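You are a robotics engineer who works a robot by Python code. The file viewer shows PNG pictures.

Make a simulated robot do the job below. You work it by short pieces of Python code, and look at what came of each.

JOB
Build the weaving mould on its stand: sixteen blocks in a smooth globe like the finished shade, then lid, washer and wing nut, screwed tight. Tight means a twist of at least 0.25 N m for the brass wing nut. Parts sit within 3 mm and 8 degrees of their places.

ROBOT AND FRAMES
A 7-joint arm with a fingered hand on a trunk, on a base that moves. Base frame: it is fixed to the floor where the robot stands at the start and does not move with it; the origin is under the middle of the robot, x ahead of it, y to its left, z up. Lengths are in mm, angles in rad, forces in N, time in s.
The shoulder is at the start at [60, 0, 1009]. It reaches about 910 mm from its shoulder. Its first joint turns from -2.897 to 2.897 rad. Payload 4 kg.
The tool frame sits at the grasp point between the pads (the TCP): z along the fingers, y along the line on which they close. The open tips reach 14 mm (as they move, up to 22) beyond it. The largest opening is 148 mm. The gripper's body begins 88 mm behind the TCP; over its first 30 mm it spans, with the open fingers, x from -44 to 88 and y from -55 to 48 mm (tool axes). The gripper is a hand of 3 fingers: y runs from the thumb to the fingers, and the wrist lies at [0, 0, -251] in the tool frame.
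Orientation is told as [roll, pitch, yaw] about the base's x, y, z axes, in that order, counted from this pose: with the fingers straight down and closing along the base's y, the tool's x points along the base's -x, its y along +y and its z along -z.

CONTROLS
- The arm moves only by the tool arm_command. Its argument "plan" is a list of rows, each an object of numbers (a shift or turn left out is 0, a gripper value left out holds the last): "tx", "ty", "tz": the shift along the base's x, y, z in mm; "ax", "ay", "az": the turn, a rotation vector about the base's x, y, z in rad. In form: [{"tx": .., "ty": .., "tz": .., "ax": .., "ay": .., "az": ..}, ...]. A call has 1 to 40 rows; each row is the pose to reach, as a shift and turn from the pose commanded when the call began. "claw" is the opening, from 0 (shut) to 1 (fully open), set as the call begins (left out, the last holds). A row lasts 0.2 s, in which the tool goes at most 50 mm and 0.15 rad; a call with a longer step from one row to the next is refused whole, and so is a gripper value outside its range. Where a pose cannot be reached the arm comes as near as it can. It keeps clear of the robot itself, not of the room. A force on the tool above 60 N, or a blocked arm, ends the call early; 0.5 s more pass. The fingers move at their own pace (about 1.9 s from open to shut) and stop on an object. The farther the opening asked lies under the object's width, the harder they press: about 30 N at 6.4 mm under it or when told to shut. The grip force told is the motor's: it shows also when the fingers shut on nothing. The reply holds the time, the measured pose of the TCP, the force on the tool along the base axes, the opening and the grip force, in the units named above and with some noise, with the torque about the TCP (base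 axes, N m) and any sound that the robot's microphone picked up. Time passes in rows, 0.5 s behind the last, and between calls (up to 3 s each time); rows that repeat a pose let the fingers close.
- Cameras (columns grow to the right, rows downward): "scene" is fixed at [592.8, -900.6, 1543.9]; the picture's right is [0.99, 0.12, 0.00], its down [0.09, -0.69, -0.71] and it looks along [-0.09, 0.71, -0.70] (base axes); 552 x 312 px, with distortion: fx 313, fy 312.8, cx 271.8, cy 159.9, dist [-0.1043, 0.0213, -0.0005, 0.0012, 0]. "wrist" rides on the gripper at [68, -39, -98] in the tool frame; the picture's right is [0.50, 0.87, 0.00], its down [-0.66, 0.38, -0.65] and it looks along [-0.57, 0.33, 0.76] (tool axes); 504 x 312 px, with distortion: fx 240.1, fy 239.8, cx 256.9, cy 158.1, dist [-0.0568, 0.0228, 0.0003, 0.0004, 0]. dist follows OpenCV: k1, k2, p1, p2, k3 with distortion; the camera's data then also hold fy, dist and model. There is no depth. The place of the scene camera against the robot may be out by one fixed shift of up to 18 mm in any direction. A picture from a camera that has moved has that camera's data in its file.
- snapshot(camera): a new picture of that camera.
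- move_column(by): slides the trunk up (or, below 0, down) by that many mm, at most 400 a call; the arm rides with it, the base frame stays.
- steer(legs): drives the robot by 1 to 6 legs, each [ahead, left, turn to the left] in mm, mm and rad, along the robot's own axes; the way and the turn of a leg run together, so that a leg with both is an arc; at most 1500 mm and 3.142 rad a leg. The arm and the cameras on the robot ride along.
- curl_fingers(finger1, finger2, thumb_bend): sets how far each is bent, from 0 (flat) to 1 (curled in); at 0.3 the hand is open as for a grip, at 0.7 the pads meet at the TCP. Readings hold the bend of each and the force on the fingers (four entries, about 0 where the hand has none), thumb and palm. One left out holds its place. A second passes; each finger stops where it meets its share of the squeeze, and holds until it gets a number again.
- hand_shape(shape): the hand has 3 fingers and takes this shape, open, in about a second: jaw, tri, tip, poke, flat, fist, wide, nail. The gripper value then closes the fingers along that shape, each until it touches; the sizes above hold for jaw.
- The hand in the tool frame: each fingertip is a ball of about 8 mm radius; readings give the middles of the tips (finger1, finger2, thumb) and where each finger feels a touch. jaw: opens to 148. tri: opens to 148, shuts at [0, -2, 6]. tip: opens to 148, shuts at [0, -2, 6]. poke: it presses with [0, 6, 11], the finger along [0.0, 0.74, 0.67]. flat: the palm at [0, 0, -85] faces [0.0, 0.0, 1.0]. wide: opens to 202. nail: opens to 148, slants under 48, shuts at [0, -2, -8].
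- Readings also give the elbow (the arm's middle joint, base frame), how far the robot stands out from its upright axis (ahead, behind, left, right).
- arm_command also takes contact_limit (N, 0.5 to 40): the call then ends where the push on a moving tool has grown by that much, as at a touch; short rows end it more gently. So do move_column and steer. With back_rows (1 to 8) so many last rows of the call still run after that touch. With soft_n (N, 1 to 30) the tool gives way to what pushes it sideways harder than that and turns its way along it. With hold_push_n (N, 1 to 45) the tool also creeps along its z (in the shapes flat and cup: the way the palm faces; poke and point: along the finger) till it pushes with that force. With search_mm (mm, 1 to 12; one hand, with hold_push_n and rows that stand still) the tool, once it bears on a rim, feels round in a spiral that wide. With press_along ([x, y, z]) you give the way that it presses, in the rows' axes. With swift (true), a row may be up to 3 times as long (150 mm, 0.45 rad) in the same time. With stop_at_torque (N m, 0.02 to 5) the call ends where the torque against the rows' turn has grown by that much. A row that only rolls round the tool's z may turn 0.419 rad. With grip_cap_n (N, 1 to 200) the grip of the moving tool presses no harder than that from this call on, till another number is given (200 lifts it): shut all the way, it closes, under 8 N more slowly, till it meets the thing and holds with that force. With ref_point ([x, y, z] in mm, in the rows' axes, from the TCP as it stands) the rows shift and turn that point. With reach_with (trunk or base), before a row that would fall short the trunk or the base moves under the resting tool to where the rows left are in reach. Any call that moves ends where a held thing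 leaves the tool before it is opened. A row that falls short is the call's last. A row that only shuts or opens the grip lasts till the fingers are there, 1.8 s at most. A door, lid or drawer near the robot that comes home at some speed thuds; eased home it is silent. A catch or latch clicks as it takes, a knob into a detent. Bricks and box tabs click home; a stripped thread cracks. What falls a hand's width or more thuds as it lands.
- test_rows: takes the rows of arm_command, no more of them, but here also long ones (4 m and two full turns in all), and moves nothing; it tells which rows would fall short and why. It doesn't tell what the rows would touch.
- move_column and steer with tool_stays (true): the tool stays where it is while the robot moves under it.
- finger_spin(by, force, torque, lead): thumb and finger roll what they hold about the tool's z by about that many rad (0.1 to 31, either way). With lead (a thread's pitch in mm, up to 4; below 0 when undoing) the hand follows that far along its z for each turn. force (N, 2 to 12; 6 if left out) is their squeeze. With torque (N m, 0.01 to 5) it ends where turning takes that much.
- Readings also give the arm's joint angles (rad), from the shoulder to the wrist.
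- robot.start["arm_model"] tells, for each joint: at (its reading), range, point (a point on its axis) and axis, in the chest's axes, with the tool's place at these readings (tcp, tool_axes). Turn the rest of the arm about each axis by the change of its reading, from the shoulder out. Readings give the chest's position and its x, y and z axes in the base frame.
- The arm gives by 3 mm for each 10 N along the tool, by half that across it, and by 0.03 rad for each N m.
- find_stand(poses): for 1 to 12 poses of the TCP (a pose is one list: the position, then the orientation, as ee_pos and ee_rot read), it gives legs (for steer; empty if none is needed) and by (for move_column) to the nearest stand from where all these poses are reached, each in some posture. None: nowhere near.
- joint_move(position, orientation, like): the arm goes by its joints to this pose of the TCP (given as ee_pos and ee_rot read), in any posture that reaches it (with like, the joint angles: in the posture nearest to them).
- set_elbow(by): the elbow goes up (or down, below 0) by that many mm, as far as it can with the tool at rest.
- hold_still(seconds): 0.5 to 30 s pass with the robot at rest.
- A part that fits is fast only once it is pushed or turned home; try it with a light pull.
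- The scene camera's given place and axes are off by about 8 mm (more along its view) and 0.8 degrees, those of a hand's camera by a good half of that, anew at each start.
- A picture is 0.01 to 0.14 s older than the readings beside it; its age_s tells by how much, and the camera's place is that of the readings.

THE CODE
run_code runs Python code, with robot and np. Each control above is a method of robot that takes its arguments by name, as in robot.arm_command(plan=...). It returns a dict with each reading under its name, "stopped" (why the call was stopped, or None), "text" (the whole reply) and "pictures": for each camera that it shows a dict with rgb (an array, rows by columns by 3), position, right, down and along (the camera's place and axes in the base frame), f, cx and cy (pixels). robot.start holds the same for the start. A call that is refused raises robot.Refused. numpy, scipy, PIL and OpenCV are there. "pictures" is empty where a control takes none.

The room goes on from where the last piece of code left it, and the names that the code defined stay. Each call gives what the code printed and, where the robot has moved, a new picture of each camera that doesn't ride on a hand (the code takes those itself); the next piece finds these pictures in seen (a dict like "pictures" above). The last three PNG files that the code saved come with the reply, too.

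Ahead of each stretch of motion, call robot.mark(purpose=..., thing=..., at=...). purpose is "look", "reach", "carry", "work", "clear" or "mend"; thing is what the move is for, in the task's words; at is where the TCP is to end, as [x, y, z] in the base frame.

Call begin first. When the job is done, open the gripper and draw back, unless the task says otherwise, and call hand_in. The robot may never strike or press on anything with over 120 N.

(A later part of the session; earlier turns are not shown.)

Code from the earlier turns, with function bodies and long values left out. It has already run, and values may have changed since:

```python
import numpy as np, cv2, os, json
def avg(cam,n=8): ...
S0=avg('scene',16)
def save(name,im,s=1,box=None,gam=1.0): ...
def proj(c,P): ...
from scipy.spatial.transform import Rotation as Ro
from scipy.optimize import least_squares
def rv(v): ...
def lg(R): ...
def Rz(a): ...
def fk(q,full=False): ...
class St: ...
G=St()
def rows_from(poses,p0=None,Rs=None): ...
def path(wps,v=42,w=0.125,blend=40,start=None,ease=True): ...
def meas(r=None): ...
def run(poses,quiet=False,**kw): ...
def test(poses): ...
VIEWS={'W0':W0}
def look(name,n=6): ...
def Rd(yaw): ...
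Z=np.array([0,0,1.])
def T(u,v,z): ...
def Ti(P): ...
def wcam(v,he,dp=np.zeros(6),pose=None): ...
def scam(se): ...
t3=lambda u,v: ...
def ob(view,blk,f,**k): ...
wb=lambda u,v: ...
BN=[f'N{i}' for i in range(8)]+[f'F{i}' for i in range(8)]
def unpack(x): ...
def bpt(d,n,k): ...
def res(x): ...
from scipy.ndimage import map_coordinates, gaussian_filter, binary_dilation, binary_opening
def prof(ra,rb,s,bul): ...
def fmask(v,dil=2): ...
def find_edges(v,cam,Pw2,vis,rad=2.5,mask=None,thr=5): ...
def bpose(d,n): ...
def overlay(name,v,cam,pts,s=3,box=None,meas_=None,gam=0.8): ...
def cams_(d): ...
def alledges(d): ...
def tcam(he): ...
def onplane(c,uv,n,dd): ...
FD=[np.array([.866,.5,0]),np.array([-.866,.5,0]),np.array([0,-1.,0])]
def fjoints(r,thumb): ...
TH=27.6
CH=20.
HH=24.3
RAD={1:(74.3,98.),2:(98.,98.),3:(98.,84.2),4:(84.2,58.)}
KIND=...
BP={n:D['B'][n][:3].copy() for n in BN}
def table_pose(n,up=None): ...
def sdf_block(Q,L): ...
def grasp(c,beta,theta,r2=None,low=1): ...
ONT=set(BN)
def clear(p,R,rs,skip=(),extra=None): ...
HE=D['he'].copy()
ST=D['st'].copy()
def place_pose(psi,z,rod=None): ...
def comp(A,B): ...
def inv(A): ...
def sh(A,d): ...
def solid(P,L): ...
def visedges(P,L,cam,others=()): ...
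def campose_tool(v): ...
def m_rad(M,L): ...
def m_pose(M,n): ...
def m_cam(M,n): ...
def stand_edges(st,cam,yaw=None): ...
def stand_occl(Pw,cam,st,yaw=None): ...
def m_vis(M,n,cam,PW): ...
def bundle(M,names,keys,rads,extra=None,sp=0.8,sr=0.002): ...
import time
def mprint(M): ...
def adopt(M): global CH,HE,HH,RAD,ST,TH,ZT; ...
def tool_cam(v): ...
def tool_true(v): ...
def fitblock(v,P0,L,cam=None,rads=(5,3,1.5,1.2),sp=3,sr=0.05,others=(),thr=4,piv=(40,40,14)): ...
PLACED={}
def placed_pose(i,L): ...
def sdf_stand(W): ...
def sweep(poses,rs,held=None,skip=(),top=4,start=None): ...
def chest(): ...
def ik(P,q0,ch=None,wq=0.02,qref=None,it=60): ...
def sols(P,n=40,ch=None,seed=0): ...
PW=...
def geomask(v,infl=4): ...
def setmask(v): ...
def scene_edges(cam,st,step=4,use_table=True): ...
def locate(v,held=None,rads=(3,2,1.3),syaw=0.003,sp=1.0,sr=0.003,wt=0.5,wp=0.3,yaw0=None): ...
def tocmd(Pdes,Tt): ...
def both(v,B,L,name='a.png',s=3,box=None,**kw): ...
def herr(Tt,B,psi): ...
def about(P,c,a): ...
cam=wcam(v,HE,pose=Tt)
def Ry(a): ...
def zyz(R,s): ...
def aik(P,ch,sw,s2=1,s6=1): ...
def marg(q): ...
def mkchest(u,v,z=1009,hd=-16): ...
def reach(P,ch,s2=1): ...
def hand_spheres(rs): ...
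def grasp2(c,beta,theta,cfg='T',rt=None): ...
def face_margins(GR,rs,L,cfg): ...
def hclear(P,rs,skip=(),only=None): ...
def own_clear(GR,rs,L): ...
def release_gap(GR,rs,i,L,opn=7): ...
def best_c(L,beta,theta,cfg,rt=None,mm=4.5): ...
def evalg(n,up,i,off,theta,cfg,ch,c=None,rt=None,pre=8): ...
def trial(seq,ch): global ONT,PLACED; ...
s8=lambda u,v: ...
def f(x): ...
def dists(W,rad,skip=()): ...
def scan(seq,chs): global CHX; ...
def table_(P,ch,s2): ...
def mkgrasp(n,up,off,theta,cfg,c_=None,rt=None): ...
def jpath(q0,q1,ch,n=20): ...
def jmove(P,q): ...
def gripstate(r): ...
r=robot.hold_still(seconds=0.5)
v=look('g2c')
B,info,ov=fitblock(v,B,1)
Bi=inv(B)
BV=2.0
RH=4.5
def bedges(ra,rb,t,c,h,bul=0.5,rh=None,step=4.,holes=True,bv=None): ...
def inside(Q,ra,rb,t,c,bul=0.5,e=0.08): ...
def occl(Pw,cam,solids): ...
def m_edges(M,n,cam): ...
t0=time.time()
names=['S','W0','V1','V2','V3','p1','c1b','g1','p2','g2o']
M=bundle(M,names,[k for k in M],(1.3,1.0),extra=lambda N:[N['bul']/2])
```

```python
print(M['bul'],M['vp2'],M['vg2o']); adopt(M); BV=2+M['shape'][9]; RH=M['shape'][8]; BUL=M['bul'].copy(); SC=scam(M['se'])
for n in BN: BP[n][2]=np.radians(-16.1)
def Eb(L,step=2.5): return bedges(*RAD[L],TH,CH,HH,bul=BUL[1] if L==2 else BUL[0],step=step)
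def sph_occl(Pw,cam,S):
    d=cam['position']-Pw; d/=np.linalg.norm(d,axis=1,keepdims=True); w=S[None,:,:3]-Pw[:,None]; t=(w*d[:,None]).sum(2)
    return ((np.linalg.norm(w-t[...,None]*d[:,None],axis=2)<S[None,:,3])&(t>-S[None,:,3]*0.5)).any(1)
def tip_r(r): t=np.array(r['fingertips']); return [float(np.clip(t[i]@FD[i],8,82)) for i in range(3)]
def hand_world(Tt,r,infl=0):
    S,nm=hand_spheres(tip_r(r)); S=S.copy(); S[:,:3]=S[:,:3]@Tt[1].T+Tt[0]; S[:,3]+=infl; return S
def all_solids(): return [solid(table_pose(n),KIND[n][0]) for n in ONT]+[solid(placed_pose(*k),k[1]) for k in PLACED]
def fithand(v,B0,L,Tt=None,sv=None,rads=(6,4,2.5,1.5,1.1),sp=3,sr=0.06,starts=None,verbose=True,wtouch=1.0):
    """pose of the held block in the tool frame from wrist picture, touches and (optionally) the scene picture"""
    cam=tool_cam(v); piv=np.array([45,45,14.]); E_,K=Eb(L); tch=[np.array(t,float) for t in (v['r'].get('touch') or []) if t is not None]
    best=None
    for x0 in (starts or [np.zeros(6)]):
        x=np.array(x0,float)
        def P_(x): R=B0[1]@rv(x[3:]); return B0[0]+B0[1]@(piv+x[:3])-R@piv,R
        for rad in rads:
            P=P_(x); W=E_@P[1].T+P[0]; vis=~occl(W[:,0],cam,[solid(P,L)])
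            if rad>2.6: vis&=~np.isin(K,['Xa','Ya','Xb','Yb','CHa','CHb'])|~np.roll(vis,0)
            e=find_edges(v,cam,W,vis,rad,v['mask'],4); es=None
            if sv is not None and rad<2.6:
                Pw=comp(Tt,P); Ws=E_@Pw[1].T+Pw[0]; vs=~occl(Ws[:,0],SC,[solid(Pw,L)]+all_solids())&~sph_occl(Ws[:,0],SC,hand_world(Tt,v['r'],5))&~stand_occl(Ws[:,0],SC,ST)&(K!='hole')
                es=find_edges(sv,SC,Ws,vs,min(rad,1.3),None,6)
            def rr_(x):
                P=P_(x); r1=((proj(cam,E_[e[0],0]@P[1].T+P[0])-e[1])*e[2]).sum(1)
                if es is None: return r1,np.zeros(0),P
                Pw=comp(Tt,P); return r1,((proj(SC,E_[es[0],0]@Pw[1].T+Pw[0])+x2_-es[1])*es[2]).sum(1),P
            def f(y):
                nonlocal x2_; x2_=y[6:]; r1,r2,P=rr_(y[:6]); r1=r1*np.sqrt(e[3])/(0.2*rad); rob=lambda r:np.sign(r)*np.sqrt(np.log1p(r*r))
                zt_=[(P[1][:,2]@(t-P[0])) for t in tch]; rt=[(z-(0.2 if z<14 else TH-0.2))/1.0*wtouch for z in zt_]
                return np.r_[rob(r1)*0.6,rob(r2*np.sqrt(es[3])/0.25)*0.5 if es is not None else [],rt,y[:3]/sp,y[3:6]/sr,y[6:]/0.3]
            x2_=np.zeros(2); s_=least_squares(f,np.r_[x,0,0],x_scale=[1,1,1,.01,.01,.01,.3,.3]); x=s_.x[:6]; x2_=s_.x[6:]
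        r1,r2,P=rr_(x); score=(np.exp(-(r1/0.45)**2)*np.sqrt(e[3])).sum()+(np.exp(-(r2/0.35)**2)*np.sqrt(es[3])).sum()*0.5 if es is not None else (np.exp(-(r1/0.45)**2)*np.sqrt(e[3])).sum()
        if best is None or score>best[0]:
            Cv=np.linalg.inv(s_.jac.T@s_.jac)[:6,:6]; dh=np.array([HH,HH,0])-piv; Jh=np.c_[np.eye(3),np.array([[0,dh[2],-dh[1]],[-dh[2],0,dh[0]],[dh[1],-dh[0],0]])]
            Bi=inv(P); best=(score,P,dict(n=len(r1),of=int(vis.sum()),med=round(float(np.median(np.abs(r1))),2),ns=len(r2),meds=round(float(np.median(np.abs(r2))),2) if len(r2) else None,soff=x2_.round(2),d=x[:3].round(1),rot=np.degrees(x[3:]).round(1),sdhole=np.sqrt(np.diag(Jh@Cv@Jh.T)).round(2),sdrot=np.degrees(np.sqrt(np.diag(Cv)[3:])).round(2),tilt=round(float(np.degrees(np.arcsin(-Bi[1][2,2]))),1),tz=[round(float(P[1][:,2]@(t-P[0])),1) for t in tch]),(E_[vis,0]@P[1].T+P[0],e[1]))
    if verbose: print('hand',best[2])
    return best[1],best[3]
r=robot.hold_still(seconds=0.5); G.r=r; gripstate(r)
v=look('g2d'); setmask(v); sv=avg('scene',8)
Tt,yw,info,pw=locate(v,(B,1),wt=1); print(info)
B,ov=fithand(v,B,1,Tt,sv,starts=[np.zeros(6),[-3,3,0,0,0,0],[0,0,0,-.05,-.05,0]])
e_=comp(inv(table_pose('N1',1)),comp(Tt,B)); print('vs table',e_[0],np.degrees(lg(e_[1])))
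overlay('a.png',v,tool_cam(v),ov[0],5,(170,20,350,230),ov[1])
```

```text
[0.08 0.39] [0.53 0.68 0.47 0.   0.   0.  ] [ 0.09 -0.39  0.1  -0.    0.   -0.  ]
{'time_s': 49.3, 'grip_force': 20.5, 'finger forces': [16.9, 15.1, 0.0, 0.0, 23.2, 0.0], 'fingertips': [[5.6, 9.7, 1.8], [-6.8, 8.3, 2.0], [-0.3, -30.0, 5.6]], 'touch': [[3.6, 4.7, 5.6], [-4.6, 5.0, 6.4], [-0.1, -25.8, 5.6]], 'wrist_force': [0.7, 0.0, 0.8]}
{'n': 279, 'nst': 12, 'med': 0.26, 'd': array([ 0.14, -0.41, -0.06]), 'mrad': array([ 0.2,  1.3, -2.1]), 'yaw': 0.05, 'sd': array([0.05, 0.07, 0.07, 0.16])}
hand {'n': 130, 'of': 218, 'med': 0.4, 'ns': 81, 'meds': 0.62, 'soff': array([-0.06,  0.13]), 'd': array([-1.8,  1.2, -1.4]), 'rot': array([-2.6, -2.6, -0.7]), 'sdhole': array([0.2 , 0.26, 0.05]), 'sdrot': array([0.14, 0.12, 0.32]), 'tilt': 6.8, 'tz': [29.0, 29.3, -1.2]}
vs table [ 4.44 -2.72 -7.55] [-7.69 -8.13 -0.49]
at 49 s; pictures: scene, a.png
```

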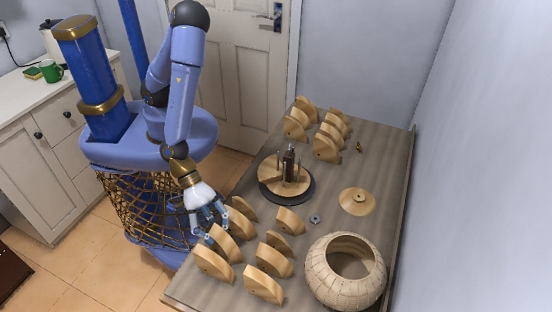

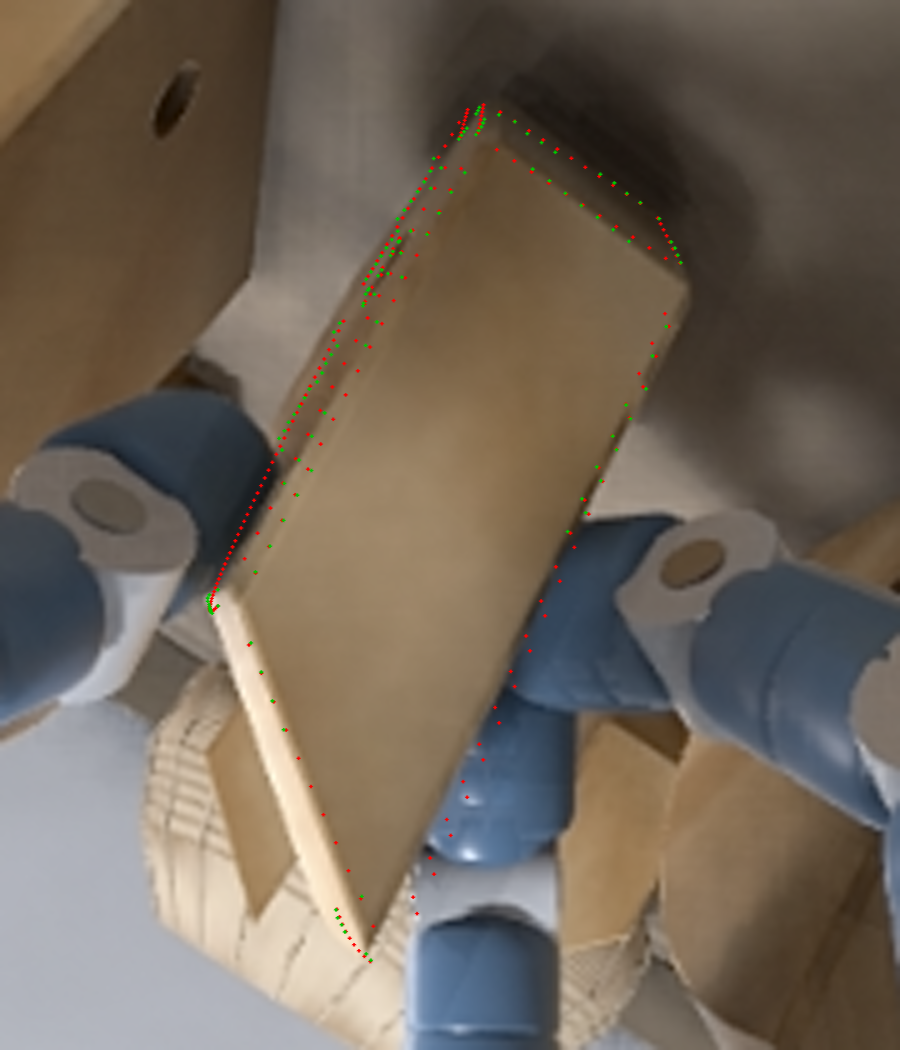

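```python
def bmodel(L,step=2.5):
    E_,K=Eb(L,step); ra,rb=RAD[L]; k=(rb-ra)/TH; P=E_[:,0]; rho=np.hypot(P[:,0],P[:,1])[:,None]
    nc=np.c_[P[:,:2]/rho,np.full(len(P),-k)]; nc/=np.linalg.norm(nc,axis=1,keepdims=True)
    X,Y,Cn=np.array([0,-1.,0]),np.array([-1.,0,0]),np.array([-1,-1,0])/1.414; N1=np.zeros_like(P); N2=np.zeros_like(P)
    for i,kk in enumerate(K):
        F=-Z if (kk[-1]=='a' or (kk=='hole' and P[i,2]<1)) else Z; b_=kk[:-1]
        n1,n2={'arc':(F,nc[i]),'x':(F,X+F),'y':(F,Y+F),'X':(X,X+F),'Y':(Y,Y+F),'ch':(F,Cn+F),'CH':(Cn,Cn+F),'hol':(F,F),'c':(Cn,X if kk=='cx' else Y),'p':(nc[i],X if kk=='px' else Y)}[b_]
        N1[i]=n1/np.linalg.norm(n1); N2[i]=n2/np.linalg.norm(n2)
    Tg=E_[:,1]-P; cnt={kk:(K==kk).sum() for kk in set(K)}; Tg=Tg*1000/np.array([cnt[kk] if kk!='hole' else 10 for kk in K])[:,None]
    return P,Tg,N1,N2,K
BM={L:bmodel(L) for L in RAD}
def bvis(L,C):
    """edge points, step vectors and visibility for cameras C (n,3) in the block frame; adds the outline of the round face"""
    P,Tg,N1,N2,K=BM[L]; ra,rb=RAD[L]; k=(rb-ra)/TH; d=C[:,None]-P[None]; d/=np.linalg.norm(d,axis=2,keepdims=True)
    a_,b_=(d*N1).sum(2),(d*N2).sum(2); vis=np.maximum(a_,b_)>0.03; w=vis*np.where(np.minimum(a_,b_)<=0.03,1.,np.where((N1*N2).sum(1)>0.6,0.35,0.8))
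    rc=np.hypot(C[:,0],C[:,1]); cs=(ra+k*C[:,2])/rc; p0=np.arctan2(C[:,1],C[:,0]); zz=(np.arange(10)+.5)/10*TH; Ps=[np.broadcast_to(P,(len(C),)+P.shape)]; Ts=[np.broadcast_to(Tg,(len(C),)+P.shape)]; Ws=[w]
    for sg in (-1,1):
        ph=p0+sg*np.arccos(np.clip(cs,-1,1)); ph=(ph+np.pi)%(2*np.pi)-np.pi; ok=(np.abs(cs)<1)&(ph>0.03)&(ph<np.pi/2-0.03); e=np.c_[np.cos(ph),np.sin(ph),0*ph]
        Ps.append(e[:,None]*(prof(ra,rb,zz/TH,BUL[1] if L==2 else BUL[0])-0.05)[None,:,None]+zz[None,:,None]*Z); Ts.append(np.broadcast_to(((e*k+Z)*TH/10)[:,None],(len(C),10,3))); Ws.append(np.repeat(ok[:,None]*1.,10,1))
    return np.concatenate(Ps,1),np.concatenate(Ts,1),np.concatenate(Ws,1)
def grads(v,sg):
    key=('g',sg)
    if key not in v:
        im=np.sqrt(v['rgb']+10)*22; v[key]=np.concatenate([gaussian_filter(im,(sg,sg,0),order=(0,1,0)),gaussian_filter(im,(sg,sg,0),order=(1,0,0))],2)*sg*2.5
    return v[key]
def bscore(v,cam,L,O,Rm,sg,mask):
    C=np.einsum('nji,nj->ni',Rm,cam['position']-O); P,Tg,w=bvis(L,C); n,m=w.shape; keep=w.max(0)>0; P,Tg,w=P[:,keep],Tg[:,keep],w[:,keep]; m=keep.sum()
    Pw=P@Rm.transpose(0,2,1)+O[:,None]; uv=proj(cam,Pw).reshape(n,m,2); t=proj(cam,Pw+Tg@Rm.transpose(0,2,1)).reshape(n,m,2)-uv; ln=np.linalg.norm(t,axis=2)+1e-9
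    Gd=grads(v,sg); H,W=Gd.shape[:2]; ins=(uv[...,0]>1)&(uv[...,0]<W-2)&(uv[...,1]>1)&(uv[...,1]<H-2); u=np.clip(uv[...,0],0,W-1.01); y=np.clip(uv[...,1],0,H-1.01); iu,iy=u.astype(int),y.astype(int); fu,fy=(u-iu)[...,None],(y-iy)[...,None]
    gg=(Gd[iy,iu]*(1-fu)+Gd[iy,iu+1]*fu)*(1-fy)+(Gd[iy+1,iu]*(1-fu)+Gd[iy+1,iu+1]*fu)*fy; tx,ty=(t[...,0]/ln)[...,None],(t[...,1]/ln)[...,None]
    gn=np.linalg.norm(-gg[...,:3]*ty+gg[...,3:]*tx,axis=2); gt=np.linalg.norm(gg[...,:3]*tx+gg[...,3:]*ty,axis=2); s=np.maximum(gn-gt,0); s=s/(s+14)-0.15
    if mask is not None: ins&=~mask[iy,iu]
    return (s*w*np.minimum(ln,12)*ins).sum(1)
def ballmask(cam,S,shape):
    mk=np.zeros(shape,np.uint8)
    for s in S:
        uv=proj(cam,s[:3])[0]; dd=(s[:3]-cam['position'])@cam['along']
        if dd>20: cv2.circle(mk,(int(round(uv[0])),int(round(uv[1]))),int(np.ceil(s[3]*cam['f']/dd)),1,-1)
    return mk>0
def fithand(v,B0,L,Tt=None,sv=None,sp=2.5,sr=0.06,verbose=True,seed=0,glob=True):
    cam=tool_cam(v); tch=[np.array(t,float) for t in (v['r'].get('touch') or []) if t is not None]; rg=np.random.default_rng(seed)
    piv=B0[1].T@(np.mean(tch,0)-B0[0]) if len(tch)>1 else np.array([45,45,14.]); piv[2]=14
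    smask=ballmask(SC,hand_world(Tt,v['r'],3),sv['rgb'].shape[:2]) if sv is not None else None
    def PB(X): Rm=B0[1]@Ro.from_rotvec(X[:,3:6]).as_matrix(); return B0[0]+(piv+X[:,:3])@B0[1].T-Rm@piv,Rm
    def tpen(O,Rm): 
        out=[]
        for t in tch: z=(Rm[:,:,2]*(t-O)).sum(1); out.append(z-np.where(z<14,-0.4,TH+0.4))
        return np.array(out).T if out else np.zeros((len(O),0))
    sd0=np.array([sp,sp,sp,sr,sr,sr]); x=np.zeros(6)
    def sc(X,sg):
        O,Rm=PB(X); s=bscore(v,cam,L,O,Rm,sg,v['tight'])-1.0*(tpen(O,Rm)**2).sum(1)-1.0*((X/sd0)**2).sum(1)
        if sv is not None: s=s+1.0*bscore(sv,SC,L,O@Tt[1].T+Tt[0],Tt[1]@Rm,0.7,smask)
        return s
    if 'tight' not in v: v['tight']=geomask(v,0)&(v['rgb'][...,0]-v['rgb'][...,2]<0.1*v['rgb'].mean(2)); v['tight']=binary_opening(v['tight'],iterations=1)&~binary_dilation(wood(v),iterations=3)|(geomask(v,-2)&~binary_dilation(wood(v),iterations=3))
    if glob:
        res_=[]
        for rep in range(3):
            mu=np.zeros(6); Cv=np.diag(sd0**2)
            for it in range(16):
                X=rg.multivariate_normal(mu,Cv,350); s=sc(X,2.5 if it<3 else 1.5 if it<7 else 0.8); el=X[np.argsort(-s)[:35]]; d=el-mu; mu=el.mean(0); Cv=0.25*Cv+0.75*(0.7*np.cov(el.T)+0.3*d.T@d/35)
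            res_.append((float(sc(mu[None],0.8)[0]),mu))
        res_.sort(key=lambda t:-t[0]); x=res_[0][1]; scs=[round(t[0]) for t in res_]
    else: scs=None
    xg=x.copy()
    for rad in ((1.0,0.8) if glob else (2,1.2,0.8)):
        O,Rm=PB(x[None]); P=(O[0],Rm[0]); sets=[]
        for vw,cm,Tw,mk,wt_ in [(v,cam,(np.zeros(3),np.eye(3)),v['tight'],0.6)]+([(sv,SC,Tt,smask,0.45)] if sv is not None else []):
            Pw=comp(Tw,P); Pb,Tg,w=[a_[0] for a_ in bvis(L,(Pw[1].T@(cm['position']-Pw[0]))[None])]; W2=np.stack([Pb,Pb+Tg*1e-3],1)@Pw[1].T+Pw[0]; ln=np.linalg.norm(proj(cm,W2[:,1])-proj(cm,W2[:,0]),axis=1)*1000
            vis=w>0
            if vw is sv: vis&=(w>0.5)&~stand_occl(W2[:,0],cm,ST)&~occl(W2[:,0],cm,all_solids())
            e=find_edges(vw,cm,W2,vis,rad,mk,4); sets.append((cm,Tw,Pb[e[0]],e,np.sqrt(np.minimum(ln[e[0]]/3,1)*w[e[0]])*wt_,W2[vis,0]))
        def rr_(y):
            O,Rm=PB(y[None,:6]); out=[]
            for j,(cm,Tw,Pb,e,w,_) in enumerate(sets): Pw=comp(Tw,(O[0],Rm[0])); out.append(((proj(cm,Pb@Pw[1].T+Pw[0])+(y[6:] if j else 0)-e[1])*e[2]).sum(1))
            return out,tpen(O,Rm)[0]
        def f(y):
            rs_,tp=rr_(y); rob=lambda r:np.sign(r)*np.sqrt(np.log1p(r*r))
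            return np.concatenate([rob(r*np.sqrt(s[3][3])/0.25)*s[4] for r,s in zip(rs_,sets)]+[tp/1.0,y[:6]/sd0,y[6:]/0.25])
        s_=least_squares(f,np.r_[x,0,0],x_scale=[1,1,1,.01,.01,.01,.3,.3]); x=s_.x[:6]
    rs_,tp=rr_(s_.x); O,Rm=PB(x[None]); P=(O[0],Rm[0]); Cv=np.linalg.inv(s_.jac.T@s_.jac)[:6,:6]; dh=np.array([HH,HH,0])-piv; Jh=np.c_[np.eye(3),np.array([[0,dh[2],-dh[1]],[-dh[2],0,dh[0]],[dh[1],-dh[0],0]])]
    info=dict(sc=scs,n=[len(r) for r in rs_],med=[round(float(np.median(np.abs(r))),2) if len(r) else None for r in rs_],soff=s_.x[6:].round(2),d=x[:3].round(1),rot=np.degrees(x[3:]).round(1),icp=np.r_[(x-xg)[:3],np.degrees(x-xg)[3:]].round(1),sdhole=np.sqrt(np.diag(Jh@Cv@Jh.T)).round(2),sdrot=np.degrees(np.sqrt(np.diag(Cv)[3:])).round(2),tilt=round(float(np.degrees(np.arcsin(-P[1][2,2]))),1),tp=tp.round(1))
    if verbose: print('hand',info)
    G.info=info
    return P,(sets[0][5],sets[0][3][1],sets[1][5] if sv is not None else None)
def wood(v):
    im=gaussian_filter(v['rgb'],(0.5,0.5,0)); return (im[...,0]-im[...,2])>0.27*im.mean(2)
t0=time.time(); B,ov=fithand(v,B,1,Tt,sv); print(time.time()-t0)
B_,_=fithand(v,B,1)
e_=comp(inv(table_pose('N1',1)),comp(Tt,B)); print('vs table',e_[0],np.degrees(lg(e_[1])))
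overlay('a.png',v,tool_cam(v),ov[0],5,(170,20,350,230),ov[1]); overlay('b.png',sv,SC,ov[2],14,(185,200,255,275))
```

```text
hand {'sc': [356, 356, 356], 'n': [178, 55], 'med': [0.15, 0.15], 'soff': array([0.06, 0.03]), 'd': array([-1.5,  2.6, -0.9]), 'rot': array([-3.6,  2.5,  1.7]), 'icp': array([-0.4,  0.4, -0.1, -0.1, -0. ,  0. ]), 'sdhole': array([0.13, 0.18, 0.06]), 'sdrot': array([0.12, 0.1 , 0.21]), 'tilt': 6.4, 'tp': array([ 1. ,  1.9, -0. ])}
3.9920384883880615
hand {'sc': [300, 300, 300], 'n': [177], 'med': [0.15], 'soff': array([0., 0.]), 'd': array([-0.,  0.,  0.]), 'rot': array([-0.,  0.,  0.]), 'icp': array([-0.3,  0.3, -0.1, -0. ,  0. , -0.1]), 'sdhole': array([0.13, 0.18, 0.06]), 'sdrot': array([0.12, 0.11, 0.22]), 'tilt': 6.4, 'tp': array([ 1. ,  1.9, -0. ])}
vs table [ 2.6  -2.22 -4.73] [-11.36  -5.53   0.73]
at 49 s; pictures: a.png, b.png
```

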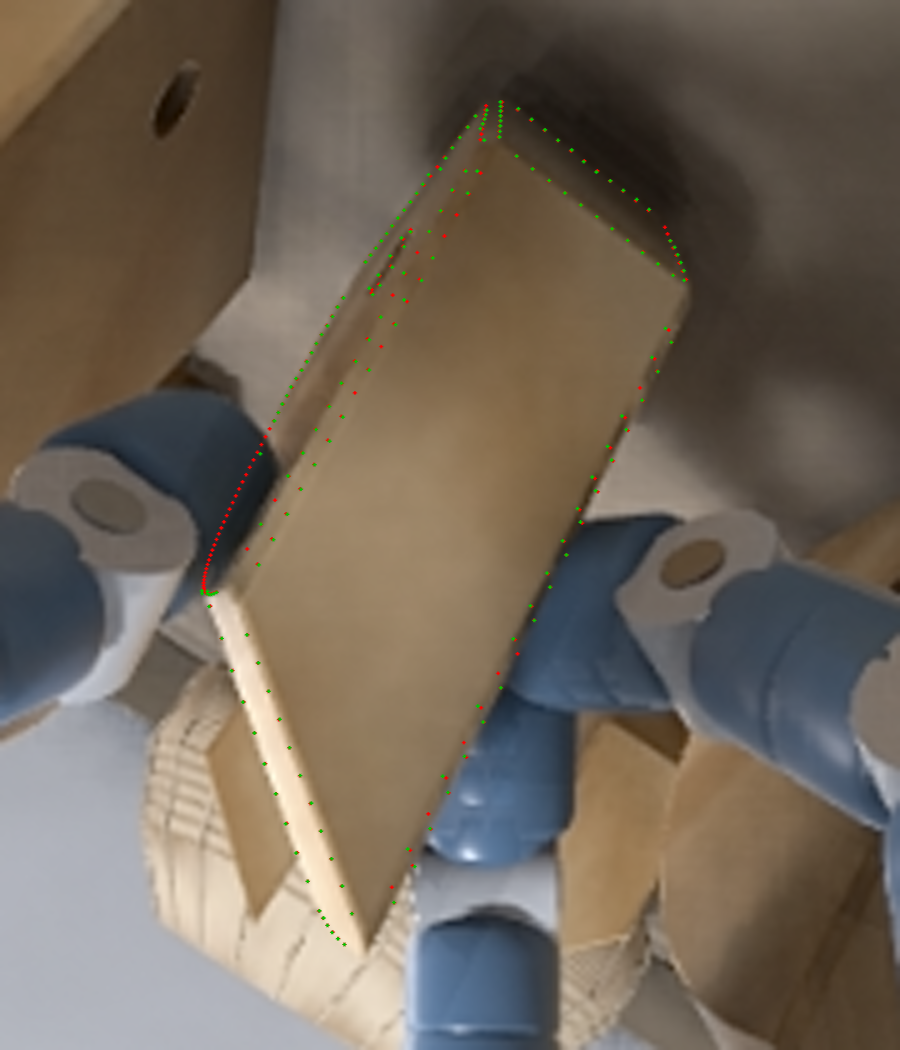

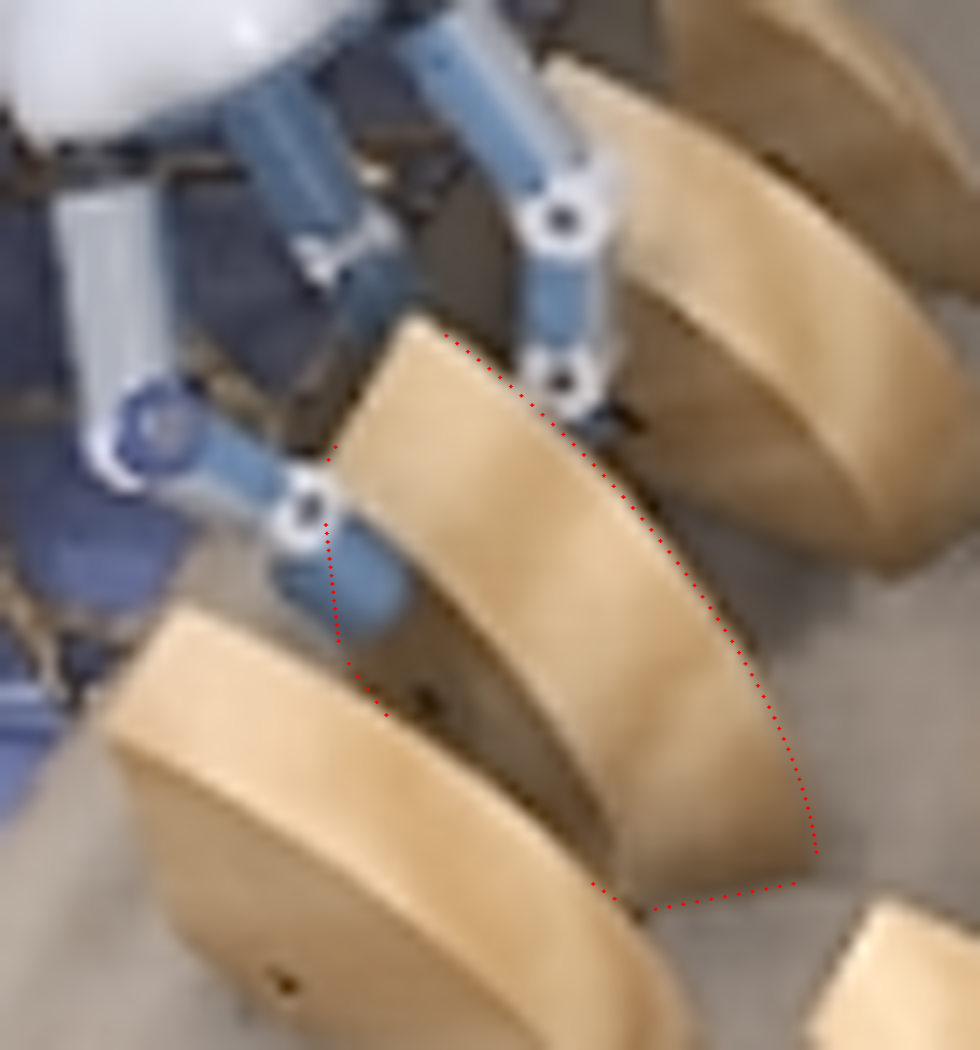

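```python
def bvis(L,C):
    P,Tg,N1,N2,K=BM[L]; ra,rb=RAD[L]; k=(rb-ra)/TH; d=C[:,None]-P[None]; d/=np.linalg.norm(d,axis=2,keepdims=True)
    a_,b_=(d*N1).sum(2),(d*N2).sum(2); vis=np.maximum(a_,b_)>0.03; w=vis*np.where(np.minimum(a_,b_)<=0.03,1.,np.where(((N1*N2).sum(1)>0.6)&~np.char.startswith(K,'arc')&(K!='hole'),0.35,0.8))
    rc=np.hypot(C[:,0],C[:,1]); cs=(ra+k*C[:,2])/rc; p0=np.arctan2(C[:,1],C[:,0]); zz=(np.arange(10)+.5)/10*TH; Ps=[np.broadcast_to(P,(len(C),)+P.shape)]; Ts=[np.broadcast_to(Tg,(len(C),)+P.shape)]; Ws=[w]
    for sg in (-1,1):
        ph=p0+sg*np.arccos(np.clip(cs,-1,1)); ph=(ph+np.pi)%(2*np.pi)-np.pi; ok=(np.abs(cs)<1)&(ph>0.03)&(ph<np.pi/2-0.03); e=np.c_[np.cos(ph),np.sin(ph),0*ph]
        Ps.append(e[:,None]*(prof(ra,rb,zz/TH,BUL[1] if L==2 else BUL[0])-0.05)[None,:,None]+zz[None,:,None]*Z); Ts.append(np.broadcast_to(((e*k+Z)*TH/10)[:,None],(len(C),10,3))); Ws.append(np.repeat(ok[:,None]*1.,10,1))
    return np.concatenate(Ps,1),np.concatenate(Ts,1),np.concatenate(Ws,1)
def sweep(poses,rs,held=None,skip=(),top=4,start=None,ignore=()):
    S,nm=hand_spheres(rs); best={}
    if held is not None:
        E_,K=bedges(*RAD[held[1]],TH,CH,HH,holes=False,step=6); Bp=E_[:,0]@held[0][1].T+held[0][0]
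        S=np.r_[S,np.c_[Bp,np.zeros(len(Bp))]]; nm=np.r_[nm,['held']*len(Bp)]
    prev=start or poses[0]; Ws=[]
    for j,(p1,R1) in enumerate(poses):
        for f in (1/3,2/3,1): Ws.append(S[:,:3]@(rv(lg(R1@prev[1].T)*f)@prev[1]).T+prev[0]+(p1-prev[0])*f)
        prev=(p1,R1)
    for k,d in dists(np.concatenate(Ws),np.tile(S[:,3],len(Ws)),skip).items():
        if k in ignore: continue
        i=d.argmin(); best[k]=(round(float(d[i]),1),k,str(nm[i%len(S)]),int(i//len(S)//3))
    return sorted(best.values())[:top]
def rodpsi(i): return ST[2]+i*np.pi/2
def radial(i): return np.array([np.cos(rodpsi(i)),np.sin(rodpsi(i)),0])
def slot(i,z,B): return comp(place_pose(rodpsi(i),z),inv(B))
def floor_(L): return ST[8]+(L-1)*TH
def swing(Ra,Rb,s,k=0):
    """turn split into a swing of the tool's z and a roll about it; k adds whole turns to the roll"""
    za,zb=Ra[:,2],Rb[:,2]; ax=np.cross(za,zb); ang=np.arctan2(np.linalg.norm(ax),za@zb); ax=ax/(np.linalg.norm(ax)+1e-12)
    roll=lg(Ra.T@rv(ax*ang).T@Rb)[2]+2*np.pi*k
    return rv(ax*ang*s)@Ra@Rz(roll*s)
def transit(A,Bp,bump=(0,0,0),k=None,n=8):
    out=[]
    for s in np.linspace(0,1,n+1)[1:]:
        R=rv(lg(Bp[1]@A[1].T)*s)@A[1] if k is None else swing(A[1],Bp[1],s,k)
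        out.append((A[0]+(Bp[0]-A[0])*s+np.array(bump)*np.sin(np.pi*s),R))
    return out
def rows_from(poses,p0=None,Rs=None):
    p0=G.p if p0 is None else p0; Rs=G.R if Rs is None else Rs; out=[]; wp=np.zeros(3)
    for p,R in poses:
        d=p-p0; w=lg(R@Rs.T); n=np.linalg.norm(w)
        if n>1e-6:
            cands=[w*(1+2*np.pi*k/n) for k in (0,-1,1)]; w=min(cands,key=lambda c_:np.linalg.norm(c_-wp))
        wp=w; out.append(dict(tx=float(d[0]),ty=float(d[1]),tz=float(d[2]),ax=float(w[0]),ay=float(w[1]),az=float(w[2])))
    return out
def test(poses):
    st=int(np.ceil(len(poses)/40)); ps=poses[::-1][::st][::-1]
    return robot.test_rows(plan=rows_from(ps))['text'].split('\nfingertips')[0]
ONT.discard('N1'); RS_=[12,12,30]
for gap in (50,60,70,80,90): print(gap,sweep([slot(0,floor_(1)+gap,B)],RS_,top=3))
cur=(G.p.copy(),G.R.copy()); up=sh(cur,[0,0,120]); pre=sh(slot(0,ST[4]+16,B),radial(0)*25)
ps=path([up]+transit(up,pre,(30,-30,45)),blend=60); print(len(ps),sweep(ps,RS_,(B,1),top=6,start=cur)); print(test(ps+[slot(0,ST[4]+6,B),slot(0,floor_(1)+70,B)]))
```

```text
50 [(-19.0, 'F1', 'wrist', 0), (-11.0, 'F3', 'palm', 0), (4.9, 'F2', 'wrist', 0)]
60 [(-9.5, 'F1', 'wrist', 0), (-1.5, 'F3', 'palm', 0), (13.1, 'F2', 'wrist', 0)]
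70 [(0.2, 'F1', 'wrist', 0), (7.3, 'F3', 'palm', 0), (13.9, 'post', 'F1', 0)]
80 [(9.8, 'F1', 'wrist', 0), (14.7, 'post', 'F1', 0), (15.0, 'F3', 'cam', 0)]
90 [(18.8, 'post', 'F1', 0), (19.6, 'F1', 'wrist', 0), (22.3, 'F3', 'cam', 0)]
20 [(5.4, 'table', 'held', 0), (15.5, 'N0', 'Th', 0), (16.1, 'rod', 'held', 19), (18.9, 'N2', 'F2', 0), (24.5, 'F1', 'held', 4), (30.7, 'post', 'held', 19)]
every row is in reach
at 49 s; pictures: scene
```

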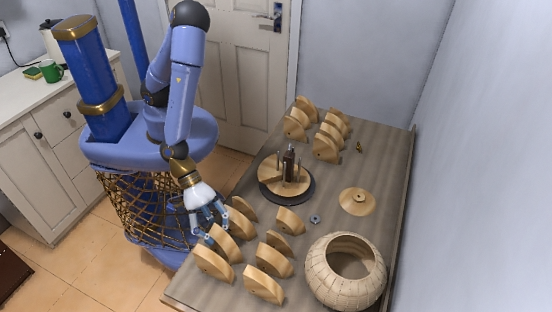

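```python
robot.mark(purpose='carry',thing='bottom-layer block',at=slot(0,floor_(1)+80,B)[0].tolist())
r=run(ps); print(r.get('touch'),r['elbow'])
def measure(name,B,L,glob=True,pics=True,**kw):
    v=look(name,6); setmask(v); sv=avg('scene',6); v['sv']=sv
    B1,ov=fithand(v,B,L,tool_true(v),sv,glob=glob,verbose=False); i1=G.info
    Tt,yw,info,pw=locate(v,(B1,L),**kw); B2,ov=fithand(v,B1,L,Tt,sv,glob=False,verbose=False); i2=G.info
    print('hand',{k:i1[k] for k in ('sc','d','rot')},{k:i2[k] for k in ('n','med','soff','d','sdhole','sdrot','tilt','tp')}); print('locate',info,'cmd-true',(G.p-Tt[0]).round(1))
    if pics:
        overlay('a.png',v,wcam(v,HE,pose=Tt),np.r_[pw,ov[0]@Tt[1].T+Tt[0]],3); uv=proj(SC,Tt[0])[0].round().astype(int); overlay('b.png',sv,SC,ov[2],8,(max(uv[0]-60,0),max(uv[1]-40,0),uv[0]+60,uv[1]+50))
    return B2,Tt
B,Tt=measure('c2',B,1); print(herr(Tt,B,rodpsi(0)))
```

```text
time_s=53.8; stopped=None; ee_pos=[634.1, -265.8, 939.4]; ee_rot=[1.464, -0.084, -0.211]; wrist_force=[-0.7, -0.1, -1.1]; moment=[0.0, 0.01, 0.0]; width=31.0; grip_force=20.4; fingertips=[[6.0, 7.3, 3.1], [-7.1, 6.3, 1.8], [-0.7, -31.7, 6.7]]; finger forces=[14.7, 13.8, 0.0, 0.0, 26.6, 0.1]; joint angles=[0.764, 1.229, 0.045, 0.824, -1.97, -1.958, 0.909]
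[[6.1, 2.1, 5.2], [-6.2, 1.2, 6.6], [0.1, -27.0, 6.7]] [352.8, -304.0, 1081.2]
hand {'sc': [402, 402, 402], 'd': array([-0.5, -0.3, -1.9]), 'rot': array([-0.6, -2.9,  1.5])} {'n': [156, 77], 'med': [0.18, 0.16], 'soff': array([-0.03,  0.1 ]), 'd': array([-0.,  0., -0.]), 'sdhole': array([0.12, 0.19, 0.06]), 'sdrot': array([0.11, 0.11, 0.23]), 'tilt': 3.8, 'tp': array([0.3, 0. , 0.4])}
locate {'n': 69, 'nst': 1, 'med': 0.25, 'd': array([ 0.37, -0.02, -0.17]), 'mrad': array([0.2, 0.4, 0.9]), 'yaw': 0.0, 'sd': array([0.45, 0.89, 0.56, 0.17])} cmd-true [-1.4 -1.1 -1.9]
(array([ 17.39,  18.14, 911.3 ]), array([-0.34, -2.88,  1.49]))
at 54 s; pictures: scene, a.png, b.png
```

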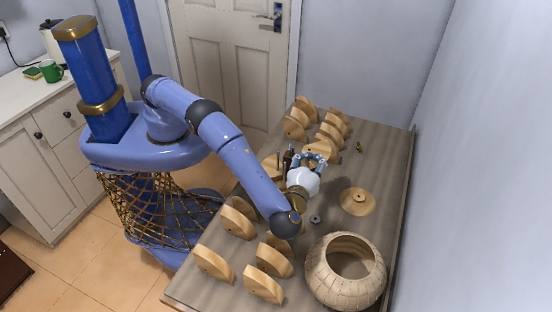

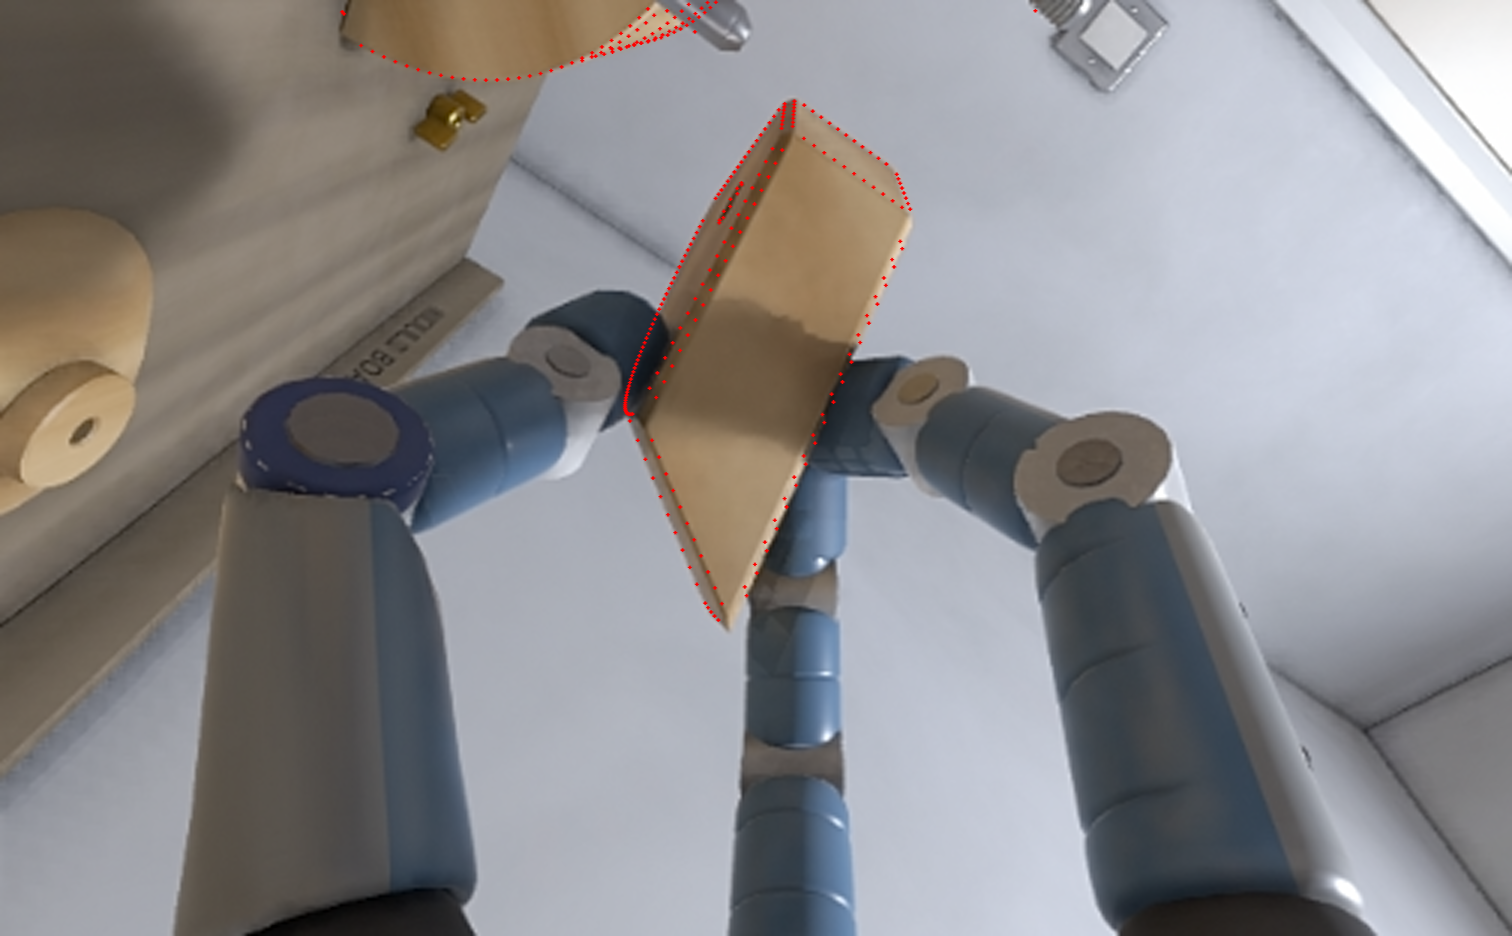

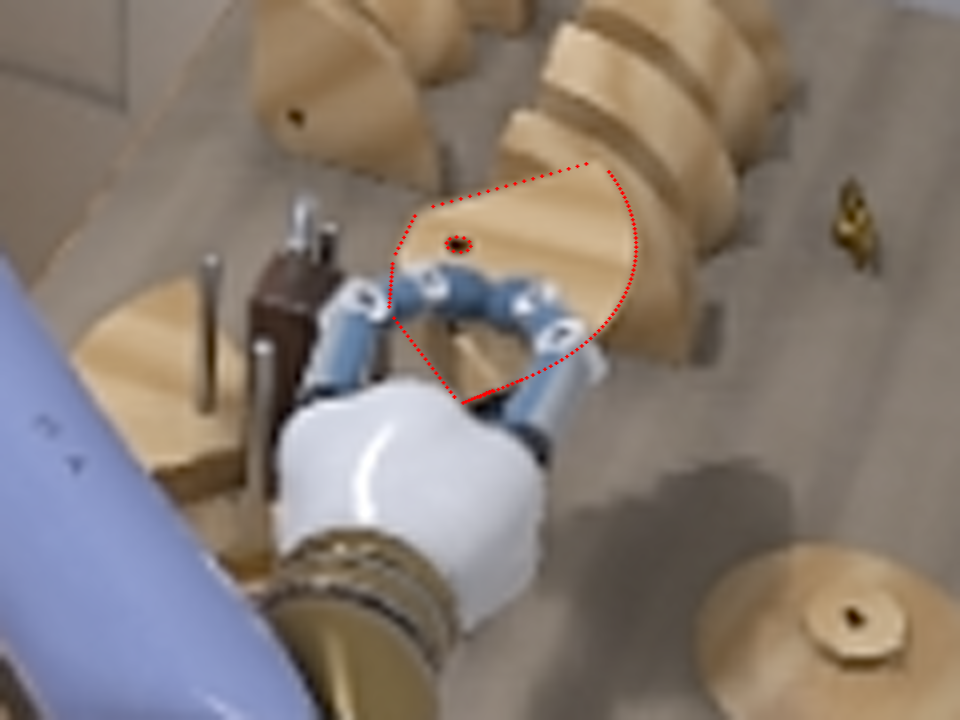

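```python
hov=tocmd(slot(0,ST[4]+9,B),Tt); ps=path([hov],v=14,w=0.05)
print(sweep([sh(P,Tt[0]-G.p) for P in ps],RS_,(B,1)),test(ps+[sh(hov,[0,0,-40])]))
r=run(ps); print(r['elbow'])
B,Tt=measure('h2',B,1,glob=False); print(herr(Tt,B,rodpsi(0)))
save('c.png',VIEWS['h2']['rgb'],10,(180,0,320,110),0.9)
```

```text
[(8.3, 'post', 'held', 3), (11.5, 'rod', 'held', 1), (11.5, 'stud', 'held', 3), (27.7, 'F3', 'cam', 3)] every row is in reach
time_s=55.0; stopped=None; ee_pos=[608.4, -260.0, 933.6]; ee_rot=[1.501, -0.053, -0.239]; wrist_force=[0.2, 0.6, -0.9]; moment=[-0.06, 0.0, 0.02]; width=31.0; grip_force=20.1; fingertips=[[6.0, 7.3, 3.1], [-7.1, 6.3, 1.8], [-0.7, -31.7, 6.7]]; finger forces=[14.6, 13.8, 0.0, 0.0, 26.5, 0.0]; joint angles=[0.866, 1.168, 0.185, 1.038, -2.094, -1.869, 0.838]
[330.2, -321.2, 1108.1]
hand {'sc': None, 'd': array([ 0. , -0.2, -0.1]), 'rot': array([ 0. , -0. , -0.2])} {'n': [159, 83], 'med': [0.18, 0.1], 'soff': array([-0.01,  0.07]), 'd': array([-0. ,  0.1,  0. ]), 'sdhole': array([0.11, 0.19, 0.06]), 'sdrot': array([0.12, 0.11, 0.23]), 'tilt': 3.8, 'tp': array([0.2, 0.6, 0.1])}
locate {'n': 106, 'nst': 44, 'med': 0.18, 'd': array([-0.14, -0.61, -0.74]), 'mrad': array([0.6, 2. , 0.1]), 'yaw': 0.0, 'sd': array([0.19, 0.36, 0.16, 0.16])} cmd-true [-0.9 -1.4 -1.3]
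(array([ -0.44,  -0.47, 905.49]), array([-0.25, -0.01, -0.07]))
at 55 s; pictures: scene, a.png, b.png, c.png
```

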